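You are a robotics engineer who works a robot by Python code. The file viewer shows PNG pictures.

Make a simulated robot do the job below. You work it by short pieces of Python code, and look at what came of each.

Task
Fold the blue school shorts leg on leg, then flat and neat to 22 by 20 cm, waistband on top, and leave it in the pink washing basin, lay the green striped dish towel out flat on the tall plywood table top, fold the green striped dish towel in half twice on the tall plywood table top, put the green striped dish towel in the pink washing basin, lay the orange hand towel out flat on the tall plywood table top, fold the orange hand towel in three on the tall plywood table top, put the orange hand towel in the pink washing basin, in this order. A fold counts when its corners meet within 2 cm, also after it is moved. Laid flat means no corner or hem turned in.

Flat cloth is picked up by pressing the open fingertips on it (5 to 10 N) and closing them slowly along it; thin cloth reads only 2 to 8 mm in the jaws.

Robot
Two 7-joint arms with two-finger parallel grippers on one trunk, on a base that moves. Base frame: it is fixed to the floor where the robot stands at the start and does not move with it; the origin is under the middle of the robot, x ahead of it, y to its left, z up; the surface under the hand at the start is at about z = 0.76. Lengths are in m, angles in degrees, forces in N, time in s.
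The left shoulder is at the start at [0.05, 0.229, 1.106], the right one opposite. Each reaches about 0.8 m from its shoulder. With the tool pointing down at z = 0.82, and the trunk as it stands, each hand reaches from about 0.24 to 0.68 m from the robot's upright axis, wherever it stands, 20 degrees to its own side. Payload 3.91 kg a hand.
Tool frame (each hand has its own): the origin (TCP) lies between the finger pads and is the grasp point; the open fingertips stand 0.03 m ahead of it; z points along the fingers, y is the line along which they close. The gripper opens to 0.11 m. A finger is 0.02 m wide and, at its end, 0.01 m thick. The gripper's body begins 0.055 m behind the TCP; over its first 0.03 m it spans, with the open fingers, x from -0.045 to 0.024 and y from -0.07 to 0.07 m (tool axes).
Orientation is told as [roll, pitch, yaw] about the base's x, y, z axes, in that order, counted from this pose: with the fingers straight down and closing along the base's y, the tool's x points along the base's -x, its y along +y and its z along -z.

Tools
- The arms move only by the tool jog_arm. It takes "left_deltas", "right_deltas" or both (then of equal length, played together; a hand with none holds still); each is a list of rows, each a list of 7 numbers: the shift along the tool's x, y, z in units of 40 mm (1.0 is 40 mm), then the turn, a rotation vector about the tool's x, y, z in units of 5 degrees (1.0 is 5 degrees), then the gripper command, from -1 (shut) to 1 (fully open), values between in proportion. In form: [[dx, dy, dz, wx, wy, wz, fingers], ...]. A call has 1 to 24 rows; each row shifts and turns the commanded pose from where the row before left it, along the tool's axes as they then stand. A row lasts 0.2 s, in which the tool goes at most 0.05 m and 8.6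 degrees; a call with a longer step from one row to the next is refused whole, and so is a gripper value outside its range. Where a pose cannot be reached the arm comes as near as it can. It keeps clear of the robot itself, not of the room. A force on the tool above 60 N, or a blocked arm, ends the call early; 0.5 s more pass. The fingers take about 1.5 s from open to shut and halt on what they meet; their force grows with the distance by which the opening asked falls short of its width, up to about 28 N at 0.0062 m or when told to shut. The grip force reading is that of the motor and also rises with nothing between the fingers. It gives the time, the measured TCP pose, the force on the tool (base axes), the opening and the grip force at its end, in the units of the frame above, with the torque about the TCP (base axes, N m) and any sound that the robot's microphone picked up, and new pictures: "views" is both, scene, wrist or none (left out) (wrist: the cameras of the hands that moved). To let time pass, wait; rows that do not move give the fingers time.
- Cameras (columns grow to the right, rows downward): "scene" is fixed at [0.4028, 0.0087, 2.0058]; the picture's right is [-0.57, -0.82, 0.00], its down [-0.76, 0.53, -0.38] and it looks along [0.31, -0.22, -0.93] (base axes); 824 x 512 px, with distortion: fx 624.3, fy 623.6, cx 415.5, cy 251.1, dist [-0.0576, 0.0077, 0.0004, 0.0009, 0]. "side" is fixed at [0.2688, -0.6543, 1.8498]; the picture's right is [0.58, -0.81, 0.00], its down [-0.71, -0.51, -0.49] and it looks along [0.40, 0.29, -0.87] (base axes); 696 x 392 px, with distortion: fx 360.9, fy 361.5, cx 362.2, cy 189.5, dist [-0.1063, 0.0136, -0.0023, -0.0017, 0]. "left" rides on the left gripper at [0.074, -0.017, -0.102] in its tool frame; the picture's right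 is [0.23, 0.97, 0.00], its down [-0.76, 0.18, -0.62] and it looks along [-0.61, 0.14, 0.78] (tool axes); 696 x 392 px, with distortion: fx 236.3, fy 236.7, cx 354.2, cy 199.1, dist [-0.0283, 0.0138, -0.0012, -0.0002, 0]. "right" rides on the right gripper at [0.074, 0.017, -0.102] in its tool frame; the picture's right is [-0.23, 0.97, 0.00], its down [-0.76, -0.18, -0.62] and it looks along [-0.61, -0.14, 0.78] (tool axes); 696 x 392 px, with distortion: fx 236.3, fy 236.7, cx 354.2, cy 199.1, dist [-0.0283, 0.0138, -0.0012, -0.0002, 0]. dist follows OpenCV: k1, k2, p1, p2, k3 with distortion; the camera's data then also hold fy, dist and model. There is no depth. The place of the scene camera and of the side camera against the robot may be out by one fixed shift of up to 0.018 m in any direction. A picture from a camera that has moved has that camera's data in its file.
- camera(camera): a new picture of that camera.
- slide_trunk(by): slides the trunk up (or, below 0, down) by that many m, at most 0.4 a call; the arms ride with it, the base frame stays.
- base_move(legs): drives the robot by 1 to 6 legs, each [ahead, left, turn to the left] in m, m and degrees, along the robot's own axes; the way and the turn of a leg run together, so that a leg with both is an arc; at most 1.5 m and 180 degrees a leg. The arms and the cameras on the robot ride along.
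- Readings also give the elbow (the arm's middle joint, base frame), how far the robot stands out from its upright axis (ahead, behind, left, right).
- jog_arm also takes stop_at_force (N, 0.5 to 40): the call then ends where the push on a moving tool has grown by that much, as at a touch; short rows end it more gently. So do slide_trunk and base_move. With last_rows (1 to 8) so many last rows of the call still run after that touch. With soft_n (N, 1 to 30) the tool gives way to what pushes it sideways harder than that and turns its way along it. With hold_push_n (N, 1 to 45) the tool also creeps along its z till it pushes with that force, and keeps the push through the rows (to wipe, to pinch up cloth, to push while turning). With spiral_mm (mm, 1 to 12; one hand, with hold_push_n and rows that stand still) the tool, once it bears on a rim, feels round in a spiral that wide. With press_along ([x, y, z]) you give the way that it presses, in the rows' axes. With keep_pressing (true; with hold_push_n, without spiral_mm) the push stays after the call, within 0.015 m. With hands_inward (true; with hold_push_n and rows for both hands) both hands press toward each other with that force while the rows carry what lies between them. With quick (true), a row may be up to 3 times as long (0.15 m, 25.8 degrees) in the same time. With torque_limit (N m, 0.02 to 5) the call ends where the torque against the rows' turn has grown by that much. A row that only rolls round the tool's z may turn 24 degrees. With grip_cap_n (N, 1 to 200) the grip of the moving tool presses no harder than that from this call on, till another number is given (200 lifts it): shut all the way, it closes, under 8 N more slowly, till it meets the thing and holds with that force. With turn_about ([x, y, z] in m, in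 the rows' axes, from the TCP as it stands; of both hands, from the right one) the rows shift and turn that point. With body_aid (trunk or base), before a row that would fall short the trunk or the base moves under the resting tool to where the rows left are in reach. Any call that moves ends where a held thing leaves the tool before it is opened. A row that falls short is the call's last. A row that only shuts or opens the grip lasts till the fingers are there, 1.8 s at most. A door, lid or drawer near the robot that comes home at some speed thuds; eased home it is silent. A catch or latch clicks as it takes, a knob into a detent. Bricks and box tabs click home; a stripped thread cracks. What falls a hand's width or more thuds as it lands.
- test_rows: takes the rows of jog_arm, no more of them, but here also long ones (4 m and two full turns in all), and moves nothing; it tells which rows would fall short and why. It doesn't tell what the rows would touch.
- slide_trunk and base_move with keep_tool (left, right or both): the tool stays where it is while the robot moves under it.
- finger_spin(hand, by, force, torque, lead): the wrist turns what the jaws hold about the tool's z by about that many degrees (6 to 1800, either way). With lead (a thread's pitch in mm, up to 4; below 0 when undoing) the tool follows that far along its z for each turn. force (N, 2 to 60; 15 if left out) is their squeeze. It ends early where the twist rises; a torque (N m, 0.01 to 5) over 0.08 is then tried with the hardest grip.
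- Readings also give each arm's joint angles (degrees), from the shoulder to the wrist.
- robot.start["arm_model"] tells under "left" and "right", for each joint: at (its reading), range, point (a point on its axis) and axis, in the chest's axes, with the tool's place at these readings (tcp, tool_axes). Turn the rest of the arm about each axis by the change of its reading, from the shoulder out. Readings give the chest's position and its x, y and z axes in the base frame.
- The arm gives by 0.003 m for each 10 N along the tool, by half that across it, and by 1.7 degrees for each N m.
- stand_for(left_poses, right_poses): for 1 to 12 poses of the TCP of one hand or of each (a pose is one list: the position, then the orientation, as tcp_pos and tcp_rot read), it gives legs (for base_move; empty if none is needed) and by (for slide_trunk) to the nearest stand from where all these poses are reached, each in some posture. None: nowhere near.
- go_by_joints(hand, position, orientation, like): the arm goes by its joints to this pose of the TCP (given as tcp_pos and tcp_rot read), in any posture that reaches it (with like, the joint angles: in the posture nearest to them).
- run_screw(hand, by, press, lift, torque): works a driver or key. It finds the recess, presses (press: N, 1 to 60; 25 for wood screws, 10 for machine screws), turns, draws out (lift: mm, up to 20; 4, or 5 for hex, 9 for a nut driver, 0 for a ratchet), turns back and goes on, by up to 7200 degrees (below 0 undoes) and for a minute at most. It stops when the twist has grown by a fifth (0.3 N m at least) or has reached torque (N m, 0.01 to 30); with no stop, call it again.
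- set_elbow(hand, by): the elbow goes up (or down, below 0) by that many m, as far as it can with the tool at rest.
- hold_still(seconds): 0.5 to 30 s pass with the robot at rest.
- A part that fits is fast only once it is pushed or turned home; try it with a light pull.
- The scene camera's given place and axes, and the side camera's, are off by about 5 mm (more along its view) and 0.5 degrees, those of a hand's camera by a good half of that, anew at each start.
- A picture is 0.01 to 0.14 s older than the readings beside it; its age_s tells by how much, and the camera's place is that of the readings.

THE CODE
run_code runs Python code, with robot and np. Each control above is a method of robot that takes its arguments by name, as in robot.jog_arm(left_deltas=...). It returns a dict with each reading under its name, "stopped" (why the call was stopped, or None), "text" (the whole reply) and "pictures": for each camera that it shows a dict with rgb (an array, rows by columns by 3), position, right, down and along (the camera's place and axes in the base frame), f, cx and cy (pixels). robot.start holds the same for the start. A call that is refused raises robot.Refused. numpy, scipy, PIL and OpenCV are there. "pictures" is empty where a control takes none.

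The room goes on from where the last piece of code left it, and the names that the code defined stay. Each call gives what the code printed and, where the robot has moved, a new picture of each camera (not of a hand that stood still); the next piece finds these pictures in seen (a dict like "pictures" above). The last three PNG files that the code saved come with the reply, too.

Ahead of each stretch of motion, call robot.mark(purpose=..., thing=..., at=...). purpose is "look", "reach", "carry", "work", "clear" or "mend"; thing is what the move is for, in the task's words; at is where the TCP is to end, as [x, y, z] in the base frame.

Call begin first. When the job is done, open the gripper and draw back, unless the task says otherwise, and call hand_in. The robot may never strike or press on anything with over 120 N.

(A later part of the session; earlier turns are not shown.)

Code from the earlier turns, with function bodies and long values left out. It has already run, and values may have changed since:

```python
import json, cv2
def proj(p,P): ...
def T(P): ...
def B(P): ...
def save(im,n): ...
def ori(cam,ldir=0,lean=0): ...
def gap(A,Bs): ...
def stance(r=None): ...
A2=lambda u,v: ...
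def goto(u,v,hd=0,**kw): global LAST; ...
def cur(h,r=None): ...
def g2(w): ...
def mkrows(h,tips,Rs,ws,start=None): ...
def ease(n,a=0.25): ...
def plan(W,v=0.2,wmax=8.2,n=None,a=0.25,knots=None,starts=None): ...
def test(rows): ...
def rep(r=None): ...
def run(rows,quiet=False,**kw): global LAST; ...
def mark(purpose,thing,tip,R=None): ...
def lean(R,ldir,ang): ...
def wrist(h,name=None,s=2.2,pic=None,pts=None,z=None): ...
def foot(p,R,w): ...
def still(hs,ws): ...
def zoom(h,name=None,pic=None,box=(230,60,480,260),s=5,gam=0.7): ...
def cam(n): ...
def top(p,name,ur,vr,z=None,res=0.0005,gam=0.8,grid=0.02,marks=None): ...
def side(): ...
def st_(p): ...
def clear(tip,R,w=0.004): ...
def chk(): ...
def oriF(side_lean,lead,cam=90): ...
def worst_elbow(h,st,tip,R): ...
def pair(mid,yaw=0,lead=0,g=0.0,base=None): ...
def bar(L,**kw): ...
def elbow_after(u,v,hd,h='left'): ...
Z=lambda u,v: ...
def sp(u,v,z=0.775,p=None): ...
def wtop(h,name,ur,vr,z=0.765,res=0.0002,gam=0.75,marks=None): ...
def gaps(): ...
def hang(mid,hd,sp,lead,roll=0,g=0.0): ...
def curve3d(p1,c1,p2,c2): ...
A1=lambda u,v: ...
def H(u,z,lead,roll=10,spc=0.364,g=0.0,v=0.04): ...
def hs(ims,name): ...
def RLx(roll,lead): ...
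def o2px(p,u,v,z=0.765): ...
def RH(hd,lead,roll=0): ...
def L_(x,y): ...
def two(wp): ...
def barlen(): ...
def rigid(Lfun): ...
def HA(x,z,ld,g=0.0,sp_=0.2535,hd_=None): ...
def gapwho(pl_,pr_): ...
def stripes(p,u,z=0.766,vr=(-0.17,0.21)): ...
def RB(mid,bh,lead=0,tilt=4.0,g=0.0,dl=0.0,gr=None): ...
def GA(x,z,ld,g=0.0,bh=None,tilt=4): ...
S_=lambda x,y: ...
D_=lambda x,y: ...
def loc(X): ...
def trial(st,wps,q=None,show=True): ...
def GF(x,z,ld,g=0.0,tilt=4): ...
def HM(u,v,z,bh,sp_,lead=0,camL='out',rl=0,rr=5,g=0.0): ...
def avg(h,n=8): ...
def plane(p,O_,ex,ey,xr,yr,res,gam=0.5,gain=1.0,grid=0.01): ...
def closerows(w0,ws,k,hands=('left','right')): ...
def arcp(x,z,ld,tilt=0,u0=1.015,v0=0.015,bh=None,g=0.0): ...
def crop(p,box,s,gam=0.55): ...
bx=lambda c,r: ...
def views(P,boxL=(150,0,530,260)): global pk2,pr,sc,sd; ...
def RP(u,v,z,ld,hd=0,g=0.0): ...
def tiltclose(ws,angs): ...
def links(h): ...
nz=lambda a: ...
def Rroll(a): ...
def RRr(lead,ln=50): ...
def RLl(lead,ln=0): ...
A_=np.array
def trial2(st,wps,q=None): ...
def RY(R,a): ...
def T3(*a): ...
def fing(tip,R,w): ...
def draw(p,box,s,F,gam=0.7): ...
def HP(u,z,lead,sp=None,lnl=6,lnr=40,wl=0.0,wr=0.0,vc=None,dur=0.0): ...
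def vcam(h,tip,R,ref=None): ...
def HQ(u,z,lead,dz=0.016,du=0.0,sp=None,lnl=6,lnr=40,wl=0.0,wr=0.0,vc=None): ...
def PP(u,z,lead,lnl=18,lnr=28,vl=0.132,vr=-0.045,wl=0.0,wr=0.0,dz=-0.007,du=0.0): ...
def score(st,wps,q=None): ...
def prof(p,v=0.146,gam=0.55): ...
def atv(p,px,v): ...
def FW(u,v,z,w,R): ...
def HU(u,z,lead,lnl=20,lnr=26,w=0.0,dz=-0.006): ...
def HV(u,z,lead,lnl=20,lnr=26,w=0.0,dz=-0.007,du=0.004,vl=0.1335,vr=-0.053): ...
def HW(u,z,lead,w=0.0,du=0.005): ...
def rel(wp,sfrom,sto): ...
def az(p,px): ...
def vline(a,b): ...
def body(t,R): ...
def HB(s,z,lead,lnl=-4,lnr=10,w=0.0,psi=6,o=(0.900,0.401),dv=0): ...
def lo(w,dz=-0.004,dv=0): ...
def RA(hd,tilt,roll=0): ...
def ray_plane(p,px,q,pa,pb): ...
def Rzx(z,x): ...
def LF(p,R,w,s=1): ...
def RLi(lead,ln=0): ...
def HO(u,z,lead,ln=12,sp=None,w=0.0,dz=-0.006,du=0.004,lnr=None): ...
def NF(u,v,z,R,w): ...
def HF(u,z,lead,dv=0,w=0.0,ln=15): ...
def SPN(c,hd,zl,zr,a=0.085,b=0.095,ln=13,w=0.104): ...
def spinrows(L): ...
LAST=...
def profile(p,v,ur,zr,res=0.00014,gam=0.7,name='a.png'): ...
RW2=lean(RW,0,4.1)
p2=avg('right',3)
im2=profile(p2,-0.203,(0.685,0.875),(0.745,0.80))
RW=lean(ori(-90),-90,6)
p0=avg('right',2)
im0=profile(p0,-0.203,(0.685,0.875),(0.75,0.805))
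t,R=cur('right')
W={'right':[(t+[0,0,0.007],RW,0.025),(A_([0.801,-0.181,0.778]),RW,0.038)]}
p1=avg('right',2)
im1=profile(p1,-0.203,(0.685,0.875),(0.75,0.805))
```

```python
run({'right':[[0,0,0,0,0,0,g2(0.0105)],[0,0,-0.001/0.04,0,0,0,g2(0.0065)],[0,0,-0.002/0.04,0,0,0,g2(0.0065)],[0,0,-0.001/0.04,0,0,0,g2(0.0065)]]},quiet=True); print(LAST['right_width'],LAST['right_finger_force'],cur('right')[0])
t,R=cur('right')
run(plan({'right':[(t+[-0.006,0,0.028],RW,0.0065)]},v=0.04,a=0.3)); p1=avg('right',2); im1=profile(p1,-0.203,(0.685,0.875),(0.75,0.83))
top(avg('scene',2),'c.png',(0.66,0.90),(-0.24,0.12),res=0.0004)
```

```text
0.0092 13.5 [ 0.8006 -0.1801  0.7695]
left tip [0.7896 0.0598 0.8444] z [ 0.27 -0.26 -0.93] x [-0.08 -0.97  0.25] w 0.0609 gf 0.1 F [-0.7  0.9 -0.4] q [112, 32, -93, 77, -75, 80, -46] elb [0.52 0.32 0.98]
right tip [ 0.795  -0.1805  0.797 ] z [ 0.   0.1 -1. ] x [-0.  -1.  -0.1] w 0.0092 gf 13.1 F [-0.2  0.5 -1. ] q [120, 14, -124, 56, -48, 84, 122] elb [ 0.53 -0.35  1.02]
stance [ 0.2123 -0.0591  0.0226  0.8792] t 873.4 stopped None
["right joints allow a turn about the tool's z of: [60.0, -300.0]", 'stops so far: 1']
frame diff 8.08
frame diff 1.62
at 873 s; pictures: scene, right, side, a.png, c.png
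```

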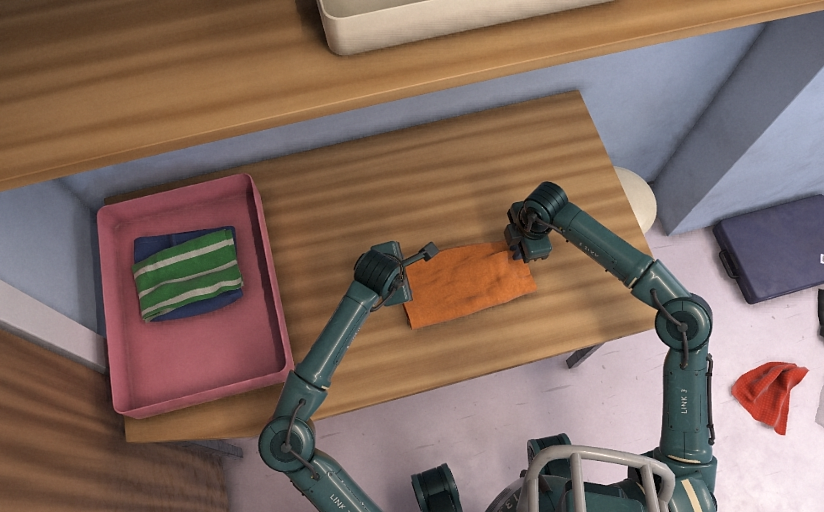

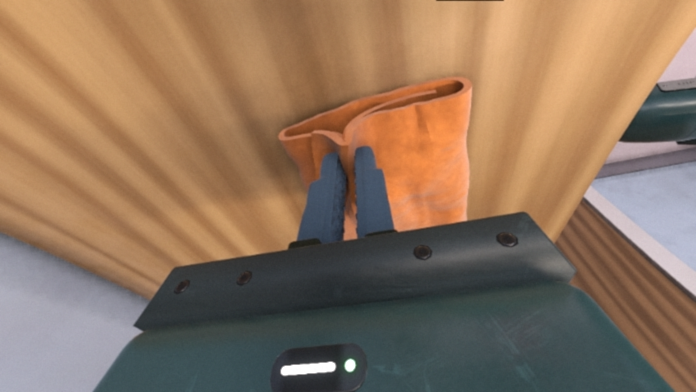

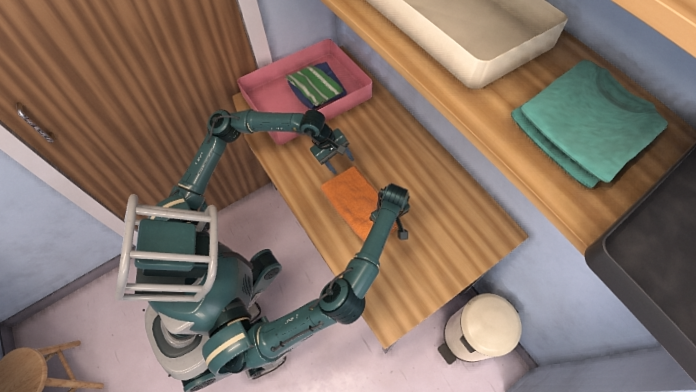

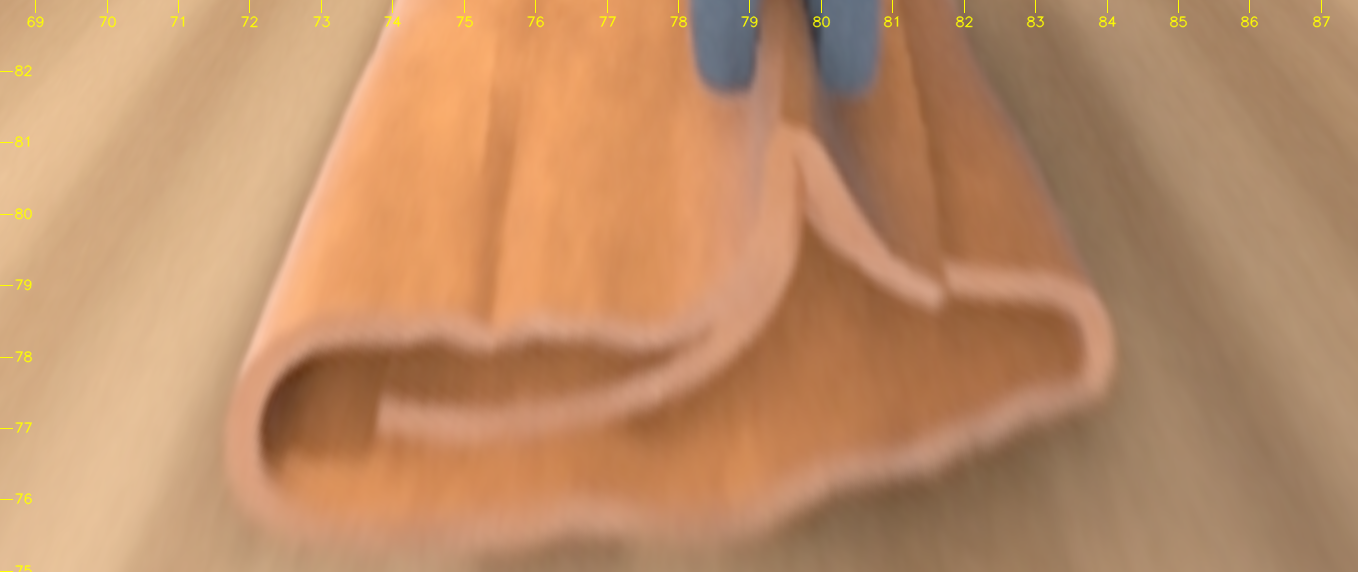

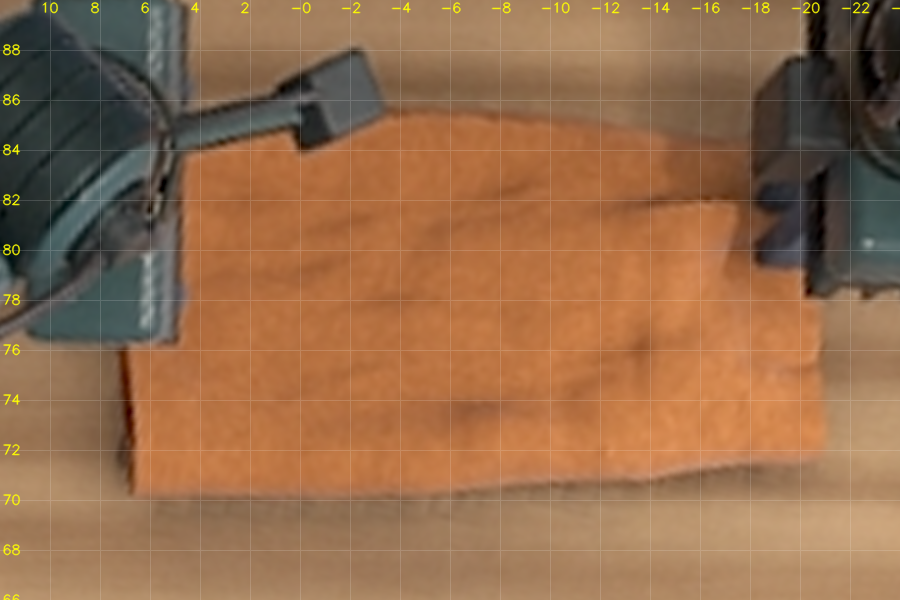

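```python
run(plan({'right':[(A_([0.801,-0.1805,0.775]),RW,0.0065)]},v=0.05,a=0.3),quiet=True)
run(plan({'right':[(A_([0.801,-0.1805,0.765]),RW,0.0065)]},v=0.02,a=0),stop_at_force=2.5,quiet=True); print(cur('right')[0])
ws=[0.014,0.019,0.024,0.029,0.034,0.039,0.044,0.044]; dw=np.diff([0.0092]+ws)
rows={'right':[[0,0,0,0,0,0,g2(0.0065)]]*2+[[0,-0.5*d/0.04,0,0,0,0,g2(w)] for d,w in zip(dw,ws)]}
run(rows,hold_push_n=4.5,keep_pressing=True); p1=avg('right',2); im1=profile(p1,-0.203,(0.695,0.885),(0.75,0.805))
```

```text
[ 0.801  -0.1804  0.7694]
left tip [0.7894 0.0599 0.8445] z [ 0.27 -0.26 -0.93] x [-0.08 -0.97  0.25] w 0.0609 gf 0.0 F [-0.3  0.9 -0.6] q [112, 32, -93, 77, -75, 80, -46] elb [0.52 0.32 0.98]
right tip [ 0.8179 -0.1795  0.7676] z [-0.01  0.11 -0.99] x [-0.   -0.99 -0.11] w 0.0435 gf 0.0 F [-2.3  0.3  4.5] q [114, 11, -124, 48, -48, 84, 118] elb [ 0.55 -0.33  0.99]
stance [ 0.2119 -0.059   0.028   0.8792] t 878.1 stopped None
["right joints allow a turn about the tool's z of: [60.0, -290.0]", 'stops so far: 1']
frame diff 8.02
at 878 s; pictures: scene, right, side, a.png
```

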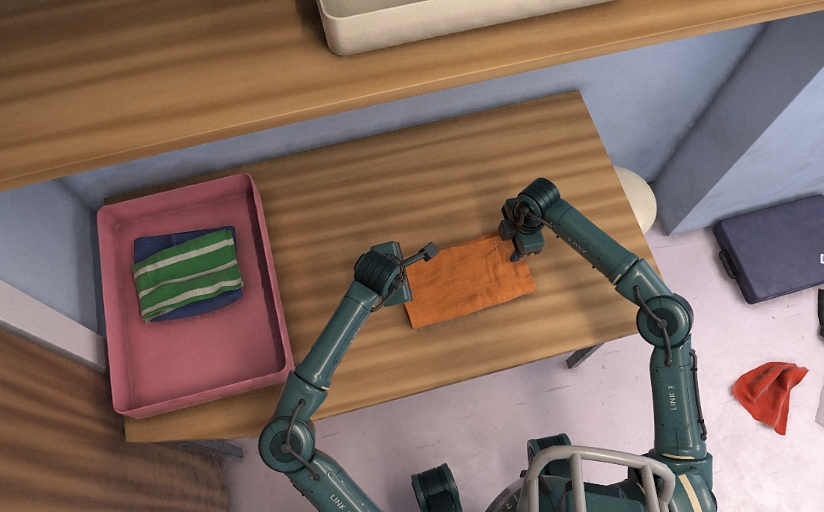

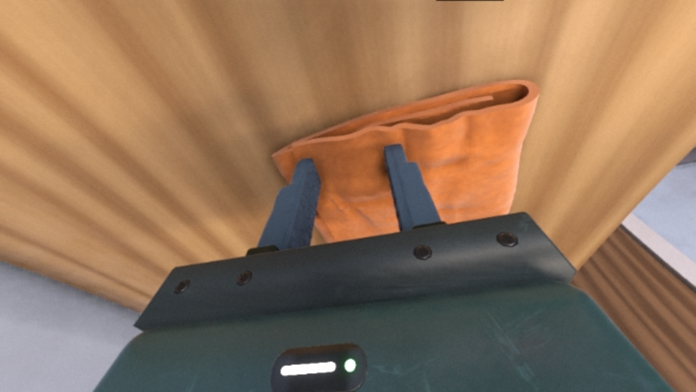

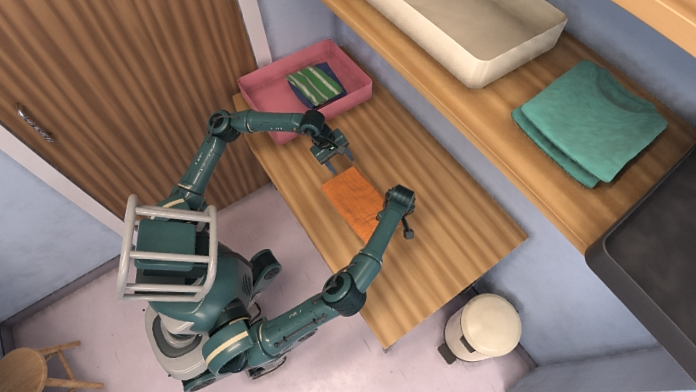

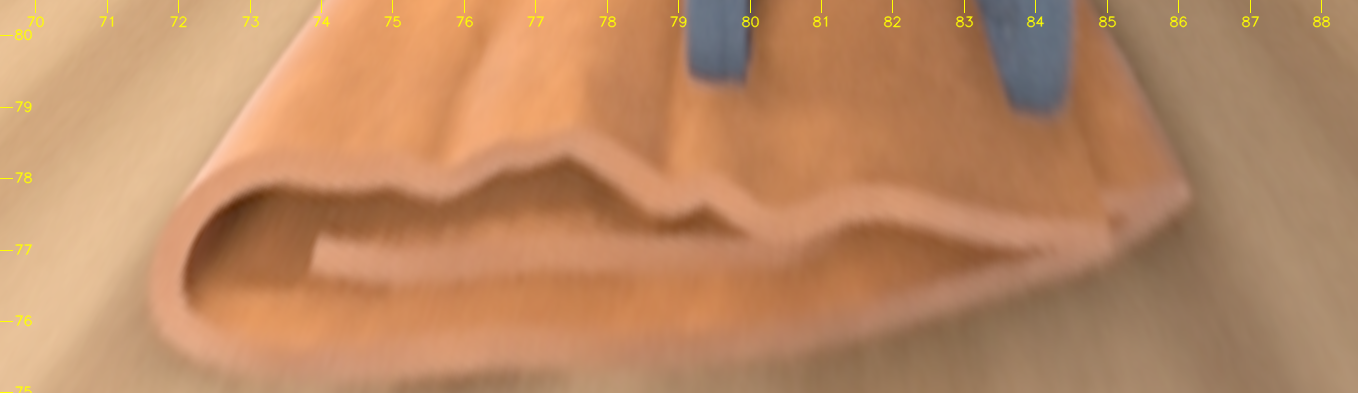

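```python
import linecache, inspect
rep()
Rv=lean(ori(-90),-90,42)
t,R=cur('right')
mark('clear','orange hand towel',(0.785,-0.225,0.805),Rv)
rows=plan({'right':[(t+[0,-0.002,0.018],R,0.046),((0.785,-0.225,0.805),Rv,0.11)]},v=0.12)
r=test(rows); print(r['text'][:200])
if 'every row' in r['text']:
    run(rows)
    LAST=robot.hold_still(seconds=1.5)
    p=avg('right',4); profile(p,-0.203,(0.69,0.88),(0.745,0.80),name='a.png')
    top(avg('scene',4),'b.png',(0.62,0.94),(-0.28,0.14),z=0.772,res=0.0005)
```

```text
left tip [0.7894 0.0599 0.8445] z [ 0.27 -0.26 -0.93] x [-0.08 -0.97  0.25] w 0.0609 gf 0.0 F [-0.3  0.9 -0.6] q [112, 32, -93, 77, -75, 80, -46] elb [0.52 0.32 0.98]
right tip [ 0.8179 -0.1795  0.7676] z [-0.01  0.11 -0.99] x [-0.   -0.99 -0.11] w 0.0435 gf 0.0 F [-2.3  0.3  4.5] q [114, 11, -124, 48, -48, 84, 118] elb [ 0.55 -0.33  0.99]
stance [ 0.2119 -0.059   0.028   0.8792] t 878.1 stopped None
["right joints allow a turn about the tool's z of: [60.0, -290.0]", 'stops so far: 1']
6 rows: every row is in reach
every row is in reach
left tip [0.7896 0.0599 0.8444] z [ 0.27 -0.26 -0.93] x [-0.08 -0.97  0.25] w 0.0609 gf 0.0 F [-0.6  0.7 -0.2] q [112, 32, -93, 77, -75, 80, -46] elb [0.52 0.32 0.98]
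right tip [ 0.7853 -0.2254  0.8032] z [ 0.    0.67 -0.74] x [ 0.01 -0.74 -0.67] w 0.1102 gf 0.1 F [ 1.4 -0.   1. ] q [110, 40, -110, 65, -34, 75, 107] elb [ 0.5  -0.47  0.96]
stance [ 0.2123 -0.0591  0.028   0.8793] t 879.9 stopped None
["right joints allow a turn about the tool's z of: [80.0, -290.0]", 'stops so far: 1']
frame diff 4.54
frame diff 1.62
at 881 s; pictures: scene, right, side, a.png, b.png
```

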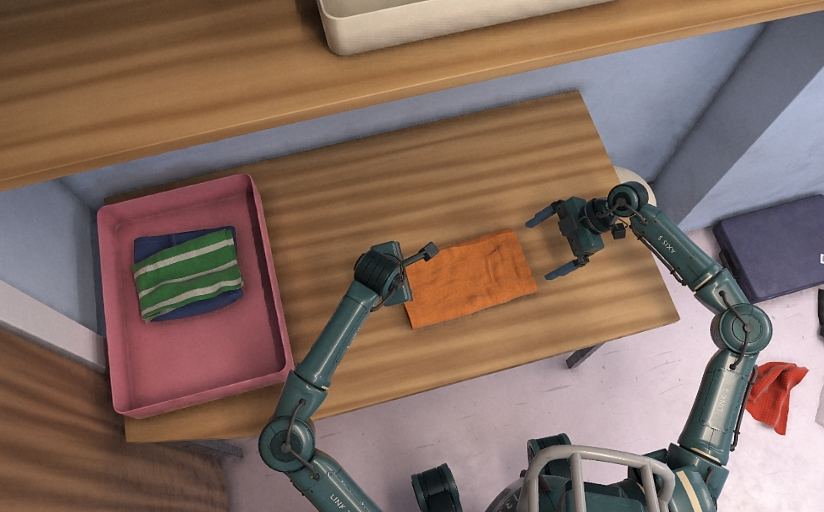

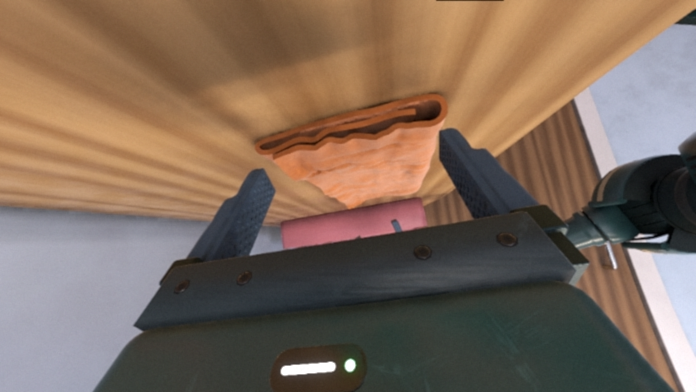

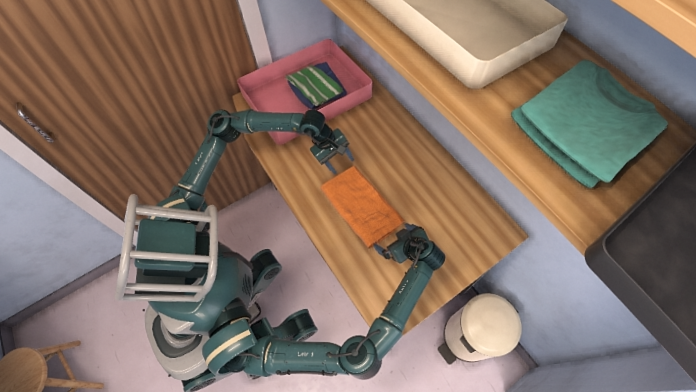

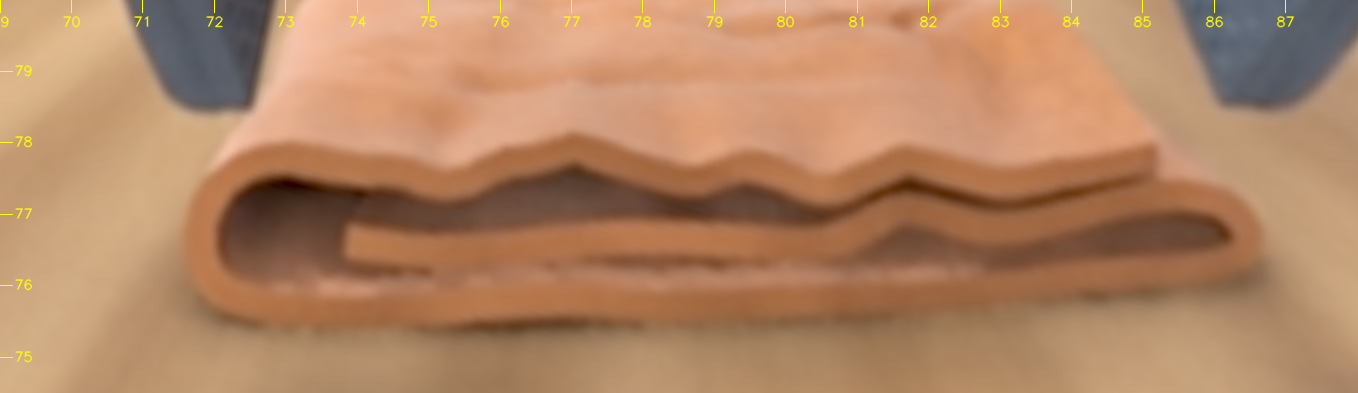

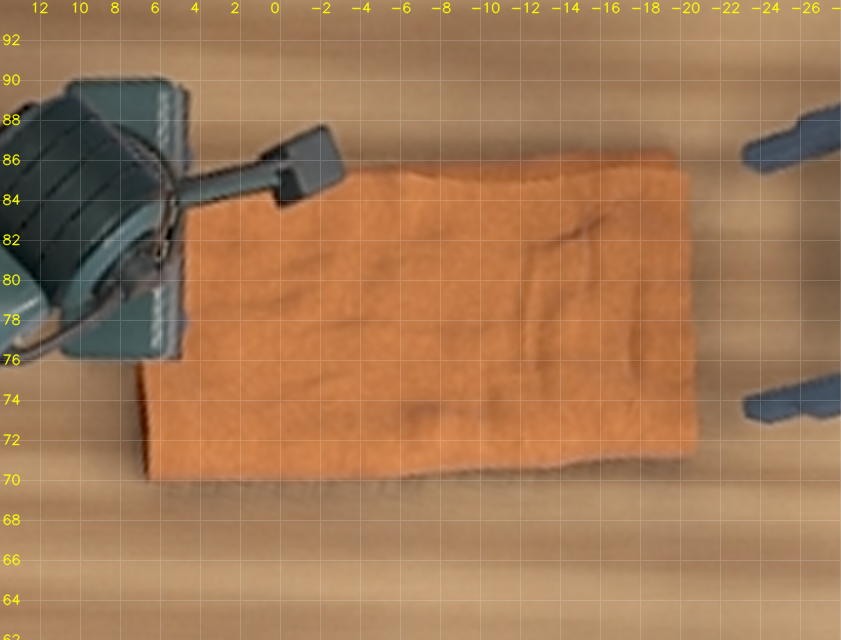

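```python
def RW2(lead,ln): return lean(lean(ori(-90),-90,ln),180,lead)
def FF(u,v,z,R,w):
    y=R[:,1]*np.sign(R[0,1]); return (A_([u,v,z])-y*w/2,R,w)
Ra=RW2(2,12); print(Ra.round(2))
p0=FF(0.800,-0.177,0.792,Ra,0.091); p1=FF(0.800,-0.177,0.779,Ra,0.091)
mark('mend','orange hand towel',p1[0]-[0,0,0.009],Ra)
rows=plan({'right':[p0,p1]},v=0.12)
r=test(rows); print(r['text'][:200])
if 'every row' in r['text']:
    run(rows,quiet=True)
    rows=plan({'right':[FF(0.800,-0.177,0.7695,Ra,0.091)]},v=0.02)
    run(rows,stop_at_force=3)
    p=avg('right',4); profile(p,-0.203,(0.69,0.88),(0.745,0.80),name='a.png')
```

```text
[[ 0.01 -1.    0.03]
 [-0.98 -0.    0.21]
 [-0.21 -0.03 -0.98]]
5 rows: every row is in reach
every row is in reach
left tip [0.7895 0.06   0.8444] z [ 0.27 -0.26 -0.93] x [-0.08 -0.97  0.25] w 0.0609 gf 0.1 F [-0.5  0.7 -0.6] q [112, 32, -93, 77, -75, 80, -46] elb [0.52 0.32 0.98]
right tip [ 0.7542 -0.1768  0.7685] z [ 0.04  0.21 -0.98] x [ 0.01 -0.98 -0.21] w 0.0911 gf 0.1 F [0.3 0.2 0.8] q [122, 26, -123, 78, -50, 71, 129] elb [ 0.51 -0.41  1.02]
stance [ 0.2122 -0.059   0.03    0.8795] t 884.1 stopped None
["right joints allow a turn about the tool's z of: [50.0, -310.0]", 'stops so far: 1']
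frame diff 1.46
at 884 s; pictures: scene, right, side, a.png
```

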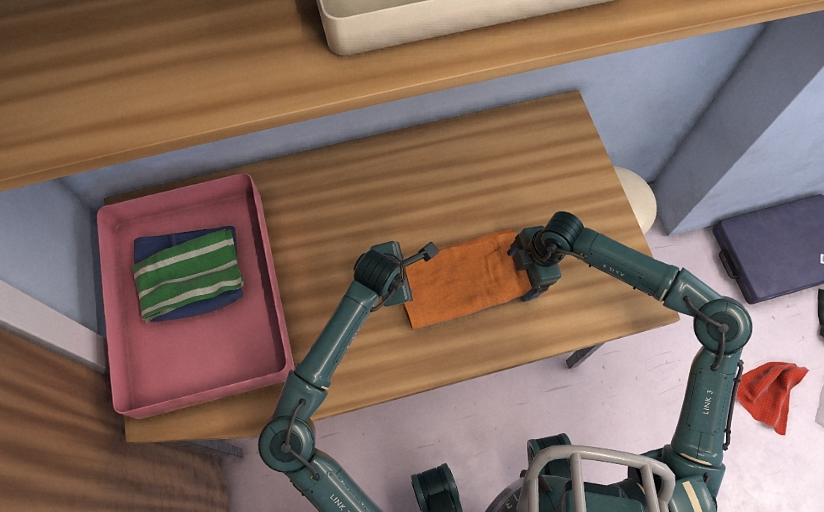

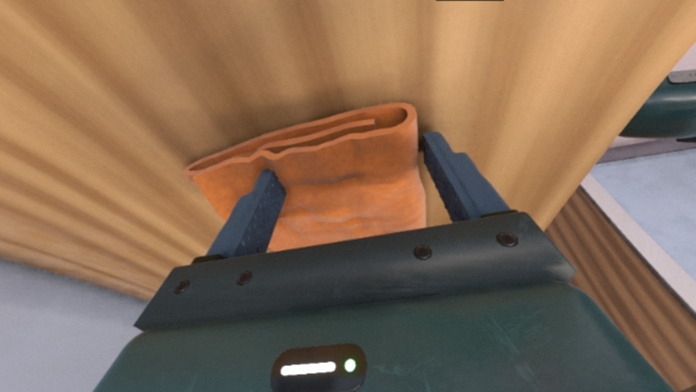

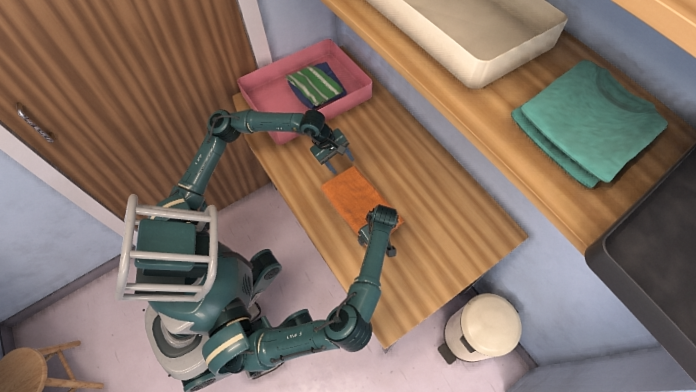

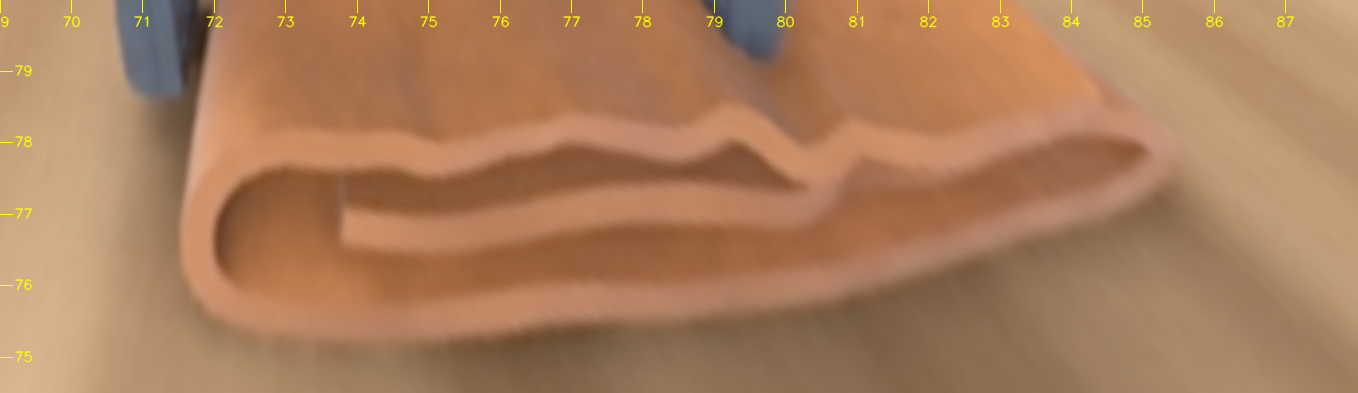

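```python
rows=plan({'right':[FF(0.800,-0.177,0.7675,RW2(1,12),0.091)]},v=0.02)
run(rows,stop_at_force=3)
t,R=cur('right'); zf=(t+R[:,1]*np.sign(R[0,1])*0.0455)[2]; print(zf)
ws=[0.087,0.082,0.077,0.072,0.068]
P=[FF(0.800,-0.177,zf+0.001,RW2(1-2.5*(i+1)/5,12),w) for i,w in enumerate(ws)]
rows={'right':mkrows('right',np.array([p[0] for p in P]),np.array([p[1] for p in P]),np.array(ws))}
run(rows,stop_at_force=8)
p=avg('right',4); profile(p,-0.203,(0.69,0.88),(0.745,0.80),name='a.png')
```

```text
left tip [0.7895 0.06   0.8444] z [ 0.27 -0.26 -0.93] x [-0.08 -0.97  0.25] w 0.0609 gf 0.0 F [-0.3  0.8 -0.6] q [112, 32, -93, 77, -75, 80, -46] elb [0.52 0.32 0.98]
right tip [ 0.7539 -0.1767  0.7674] z [ 0.02  0.21 -0.98] x [ 0.01 -0.98 -0.21] w 0.0911 gf 0.0 F [0.1 0.5 2.7] q [121, 25, -123, 77, -50, 72, 128] elb [ 0.51 -0.4   1.02]
stance [ 0.2121 -0.0589  0.028   0.8795] t 884.6 stopped None
["right joints allow a turn about the tool's z of: [50.0, -310.0]", 'stops so far: 1']
0.7682835702868265
left tip [0.7895 0.0599 0.8444] z [ 0.27 -0.26 -0.93] x [-0.08 -0.97  0.25] w 0.0609 gf 0.1 F [-0.4  0.7 -0.6] q [112, 32, -93, 77, -75, 80, -46] elb [0.52 0.32 0.98]
right tip [ 0.7661 -0.1766  0.7695] z [-0.03  0.21 -0.98] x [-0.01 -0.98 -0.21] w 0.0666 gf 0.0 F [-0.3 -0.4  2.5] q [119, 22, -122, 69, -47, 77, 126] elb [ 0.52 -0.39  1.01]
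stance [ 0.2122 -0.059   0.0226  0.8795] t 886.0 stopped None
["right joints allow a turn about the tool's z of: [60.0, -300.0]", 'stops so far: 1']
frame diff 9.42
at 886 s; pictures: scene, right, side, a.png
```

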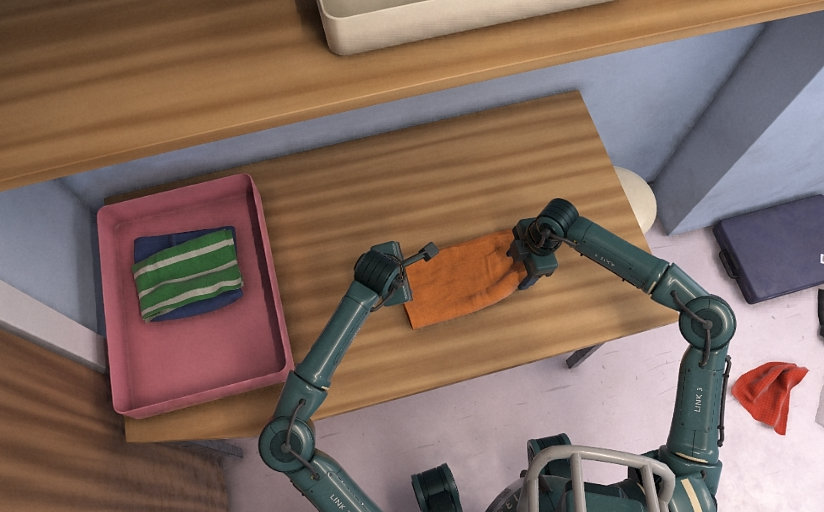

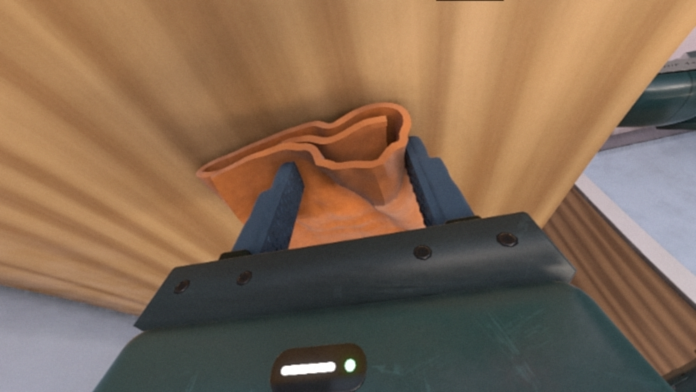

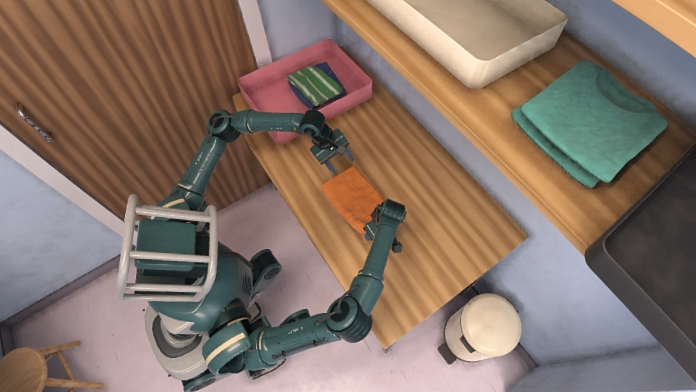

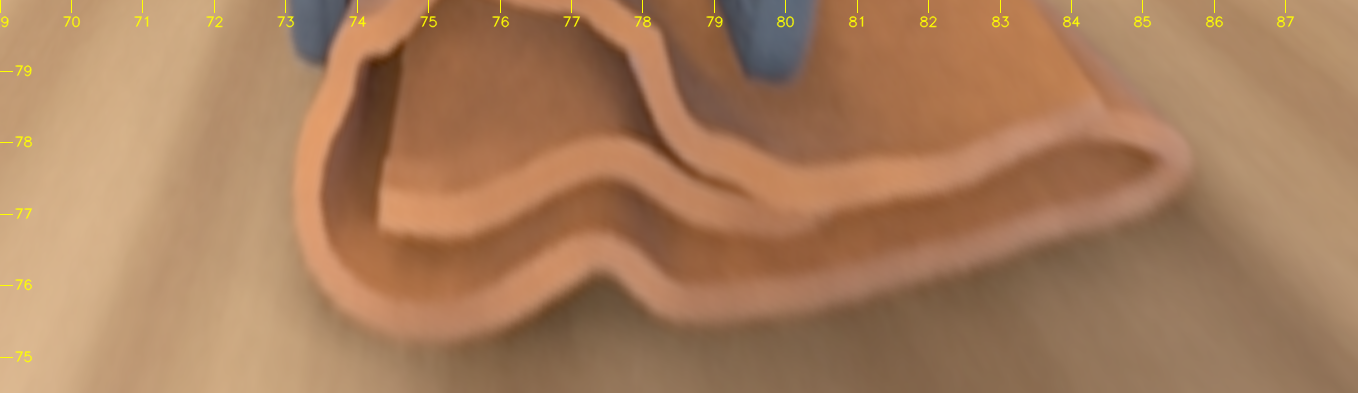

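```python
t,R=cur('right'); y=R[:,1]*np.sign(R[0,1]); tn=t-y*0.0333; print(tn)
rows=plan({'right':[NF(tn[0]-0.001,tn[1],tn[2]+0.001,RW2(16,12),0.080)]},n=4)
run(rows,stop_at_force=8)
LAST=robot.hold_still(seconds=0.6)
p=avg('right',3); profile(p,-0.203,(0.69,0.88),(0.745,0.81),name='a.png')
```

```text
[ 0.7329 -0.1766  0.7705]
left tip [0.7896 0.0598 0.8443] z [ 0.27 -0.26 -0.93] x [-0.08 -0.97  0.25] w 0.0609 gf 0.0 F [-0.6  0.7 -0.6] q [112, 32, -93, 77, -75, 80, -46] elb [0.52 0.32 0.98]
right tip [ 0.7708 -0.1771  0.782 ] z [ 0.27  0.21 -0.94] x [ 0.06 -0.98 -0.2 ] w 0.0806 gf 0.1 F [ 0.2 -0.2  0.8] q [127, 29, -125, 88, -60, 59, 135] elb [ 0.49 -0.42  1.04]
stance [ 0.2123 -0.0591  0.0226  0.8795] t 887.6 stopped None
["right joints allow a turn about the tool's z of: [50.0, -310.0]", 'stops so far: 1']
frame diff 4.97
at 888 s; pictures: scene, right, side, a.png
```

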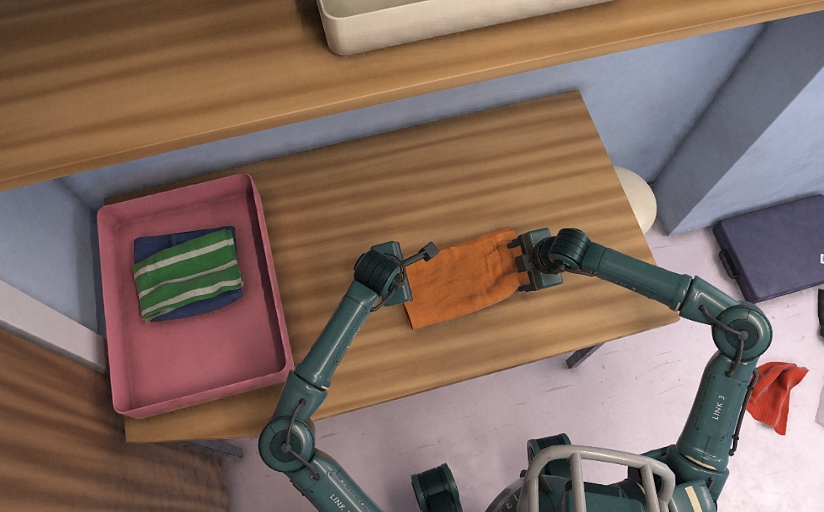

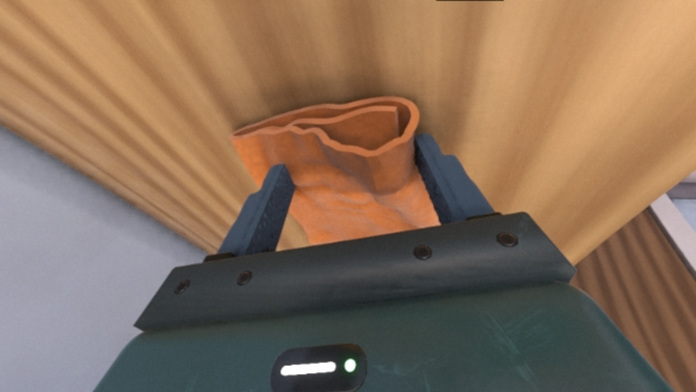

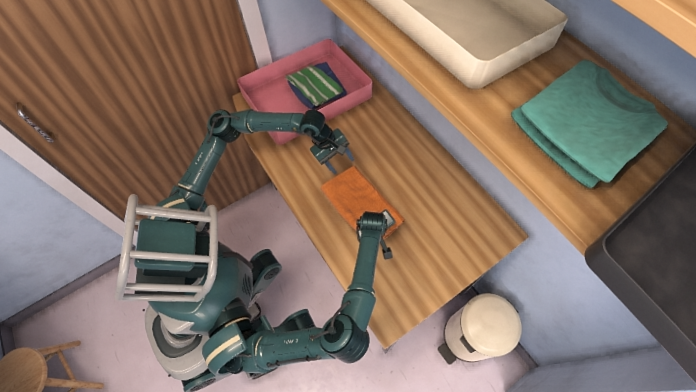

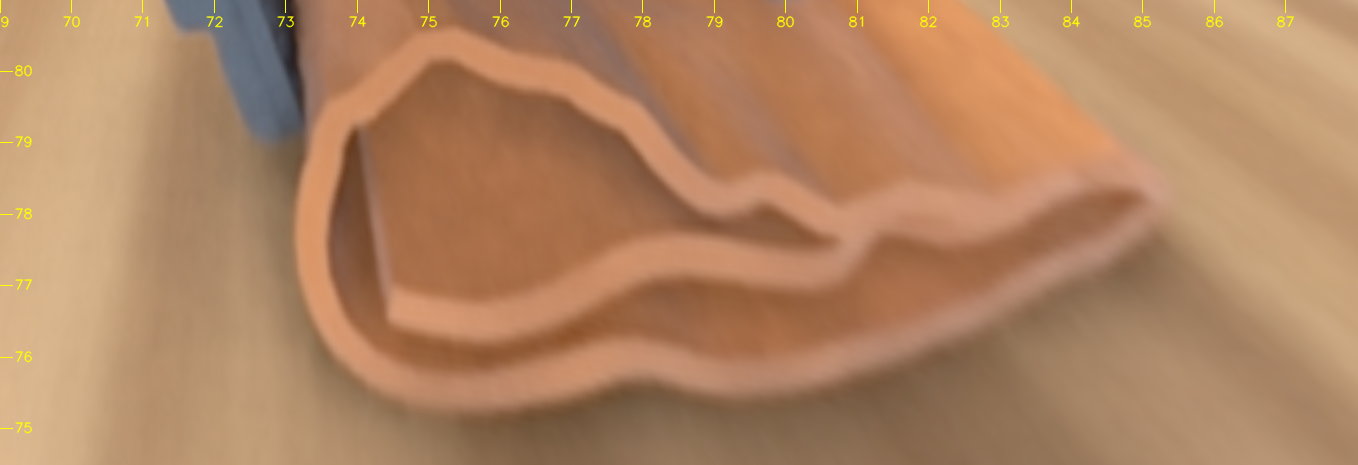

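```python
RS=lean(ori(0),-90,60); print(RS.round(2))
def LW(u,v,z,w,R=None):
    R=RS if R is None else R
    y=R[:,1]*np.sign(R[2,1]); return (A_([u,v,z])+y*w/2,R,w)
Rb=RW2(16,12)
wp=[NF(0.738,-0.177,0.780,Rb,0.080),NF(0.740,-0.180,0.795,Rb,0.080),NF(0.736,-0.195,0.820,RW2(14,16),0.078),(A_([0.765,-0.235,0.835]),lean(ori(-45),-90,40),0.06),LW(0.765,-0.238,0.792,0.04)]
mark('mend','orange hand towel',wp[-1][0],RS)
rows=plan({'right':wp},v=0.12,knots=[0,0.12,0.22,0.36,0.68,1])
r=test(rows); print(r['text'][:400]); print(body(wp[-1][0],RS)[:,2].min())
if 'every row' in r['text']:
    run(rows,stop_at_force=None) if False else run(rows)
    LAST=robot.hold_still(seconds=0.6)
    p=avg('right',3); profile(p,-0.203,(0.69,0.88),(0.745,0.81),name='a.png')
    top(avg('scene',4),'b.png',(0.66,0.90),(-0.30,0.10),z=0.772,res=0.0004)
```

```text
[[ 1.   -0.   -0.  ]
 [ 0.   -0.5   0.87]
 [-0.   -0.87 -0.5 ]]
22 rows: every row is in reach
every row is in reach
0.7911987298107781
left tip [0.7896 0.0599 0.8443] z [ 0.27 -0.26 -0.93] x [-0.08 -0.97  0.25] w 0.0609 gf 0.0 F [-0.9  1.  -0.4] q [112, 32, -93, 77, -75, 80, -46] elb [0.52 0.32 0.98]
right tip [ 0.7653 -0.2278  0.8086] z [ 0.    0.87 -0.5 ] x [ 1.   -0.   -0.01] w 0.0411 gf 0.0 F [ 1.1 -0.6  1.4] q [95, 49, -90, 71, -31, 74, 15] elb [ 0.48 -0.51  0.9 ]
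stance [ 0.2121 -0.0592  0.0226  0.8783] t 893.0 stopped None
["right joints allow a turn about the tool's z of: [180.0, -200.0]", 'stops so far: 1']
frame diff 6.23
frame diff 1.62
at 894 s; pictures: scene, right, side, a.png, b.png
```

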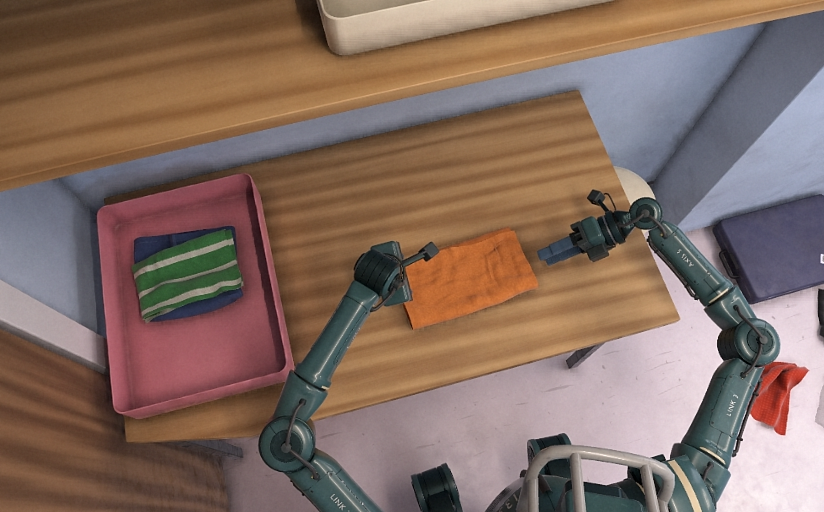

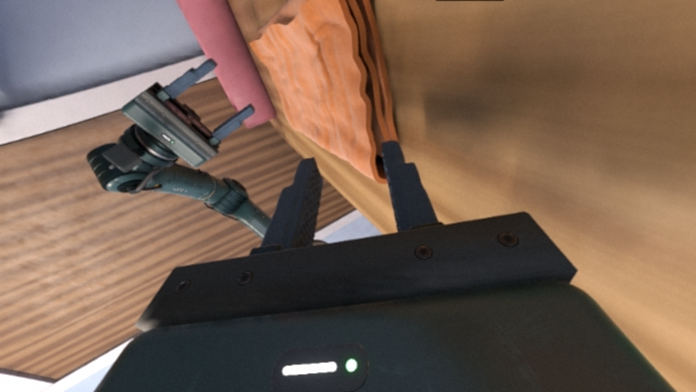

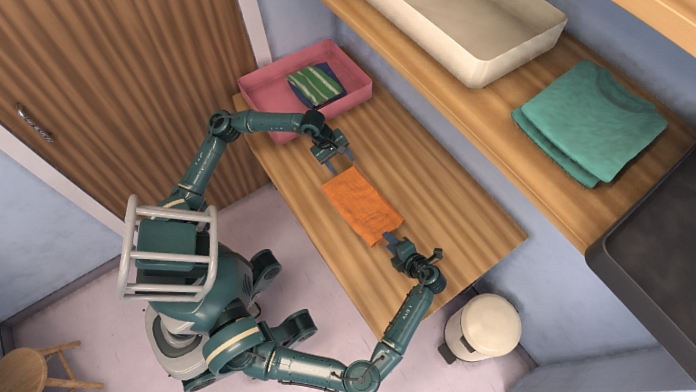

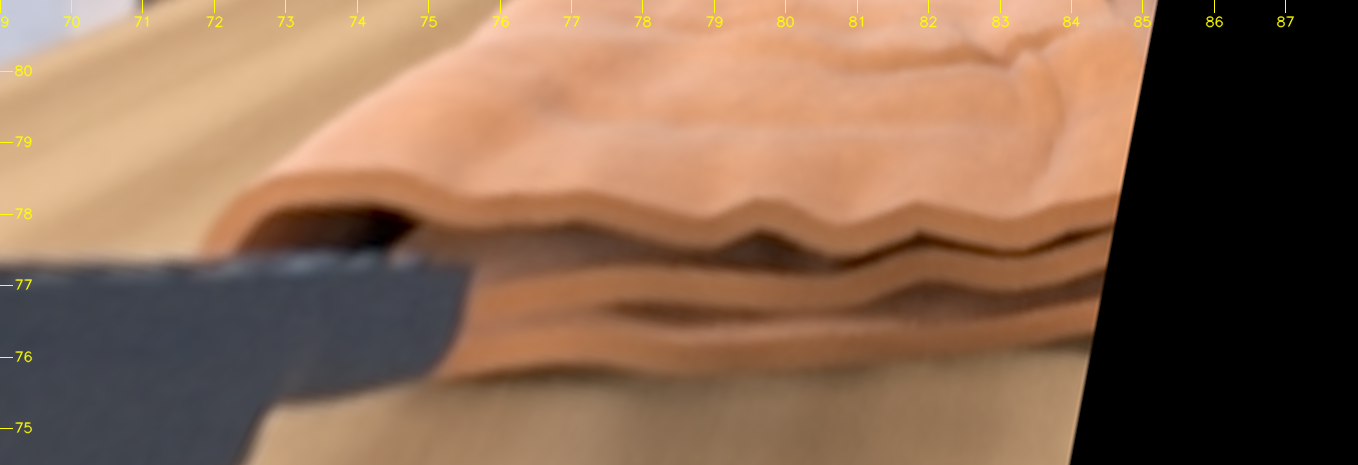

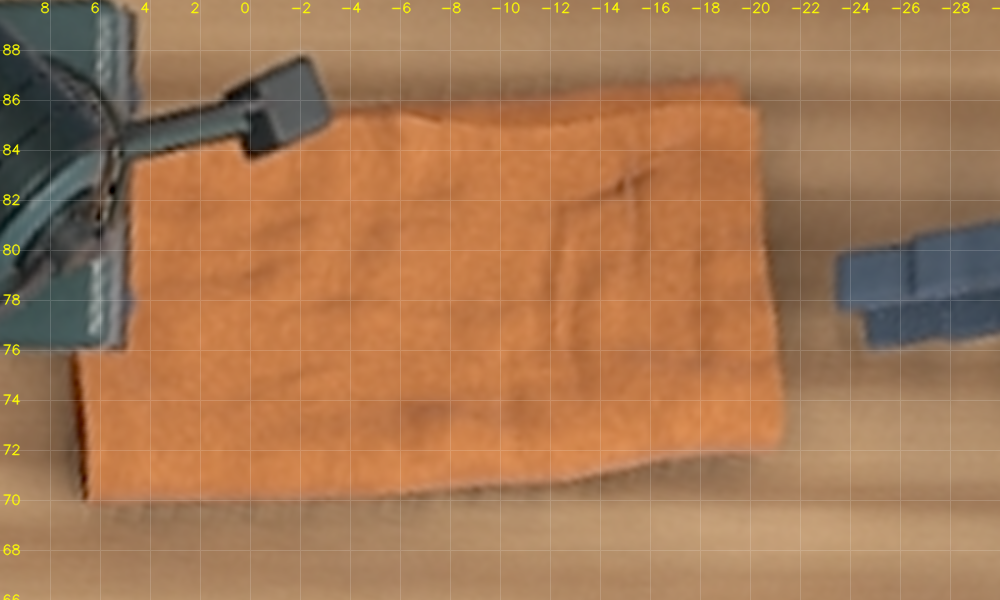

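```python
pA=avg('right',3)
RS=lean(ori(0),-90,65)
w1=LW(0.748,-0.219,0.779,0.04)
print(body(w1[0],RS)[:,2].min())
rows=plan({'right':[w1]},v=0.06)
r=test(rows); print(r['text'][:100])
if 'every row' in r['text']:
    run(rows,stop_at_force=5)
    pB=avg('right',4)
    t,R=cur('right'); y=R[:,1]*np.sign(R[2,1]); tl=t-y*LAST['right_width']/2; print('lower tip',tl)
    print(T(pB['position']), [np.asarray(proj(pB,B(tl+[d,0,0]))).round(1) for d in(-0.01,0.01)])
    save(cv2.resize(pB['rgb'][0:230,270:470],None,fx=4.5,fy=4.5,interpolation=cv2.INTER_CUBIC),'a.png')
    save(cv2.resize(pA['rgb'][0:230,270:470],None,fx=4.5,fy=4.5,interpolation=cv2.INTER_CUBIC),'b.png')
```

```text
frame diff 1.85
0.769607162896127
3 rows: every row is in reach
every row is in reach
left tip [0.7896 0.0599 0.8443] z [ 0.27 -0.26 -0.93] x [-0.08 -0.97  0.25] w 0.0609 gf 0.1 F [-0.8  1.  -0.3] q [112, 32, -93, 77, -75, 80, -46] elb [0.52 0.32 0.98]
right tip [ 0.7476 -0.2108  0.7975] z [-0.    0.9  -0.43] x [1. 0. 0.] w 0.0411 gf 0.0 F [ 0.9 -0.8  1.8] q [91, 52, -89, 78, -28, 68, 13] elb [ 0.47 -0.52  0.88]
stance [ 0.2121 -0.0592  0.0226  0.8783] t 895.1 stopped None
["right joints allow a turn about the tool's z of: [180.0, -200.0]", 'stops so far: 1']
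frame diff 4.14
lower tip [ 0.7477 -0.2195  0.7789]
[ 0.8219 -0.3376  0.8393] [array([[389.6, 169.4]]), array([[385.1, 141.5]])]
Traceback (most recent call last):
  File "code391", line 12, in <module>
    save(cv2.resize(pB['rgb'][0:230,270:470],None,fx=4.5,fy=4.5,interpolation=cv2.INTER_CUBIC),'a.png')
    ~~~~^^^^^^^^^^^^^^^^^^^^^^^^^^^^^^^^^^^^^^^^^^^^^^^^^^^^^^^^^^^^^^^^^^^^^^^^^^^^^^^^^^^^^^^^^^^^^^^
  File "code4", line 29, in save
    def save(im,n): Image.fromarray(im).save(n)
                    ~~~~~~~~~~~~~~~^^^^
TypeError: Cannot handle this data type: (1, 1, 3), <f4
at 895 s; pictures: scene, right, side
```

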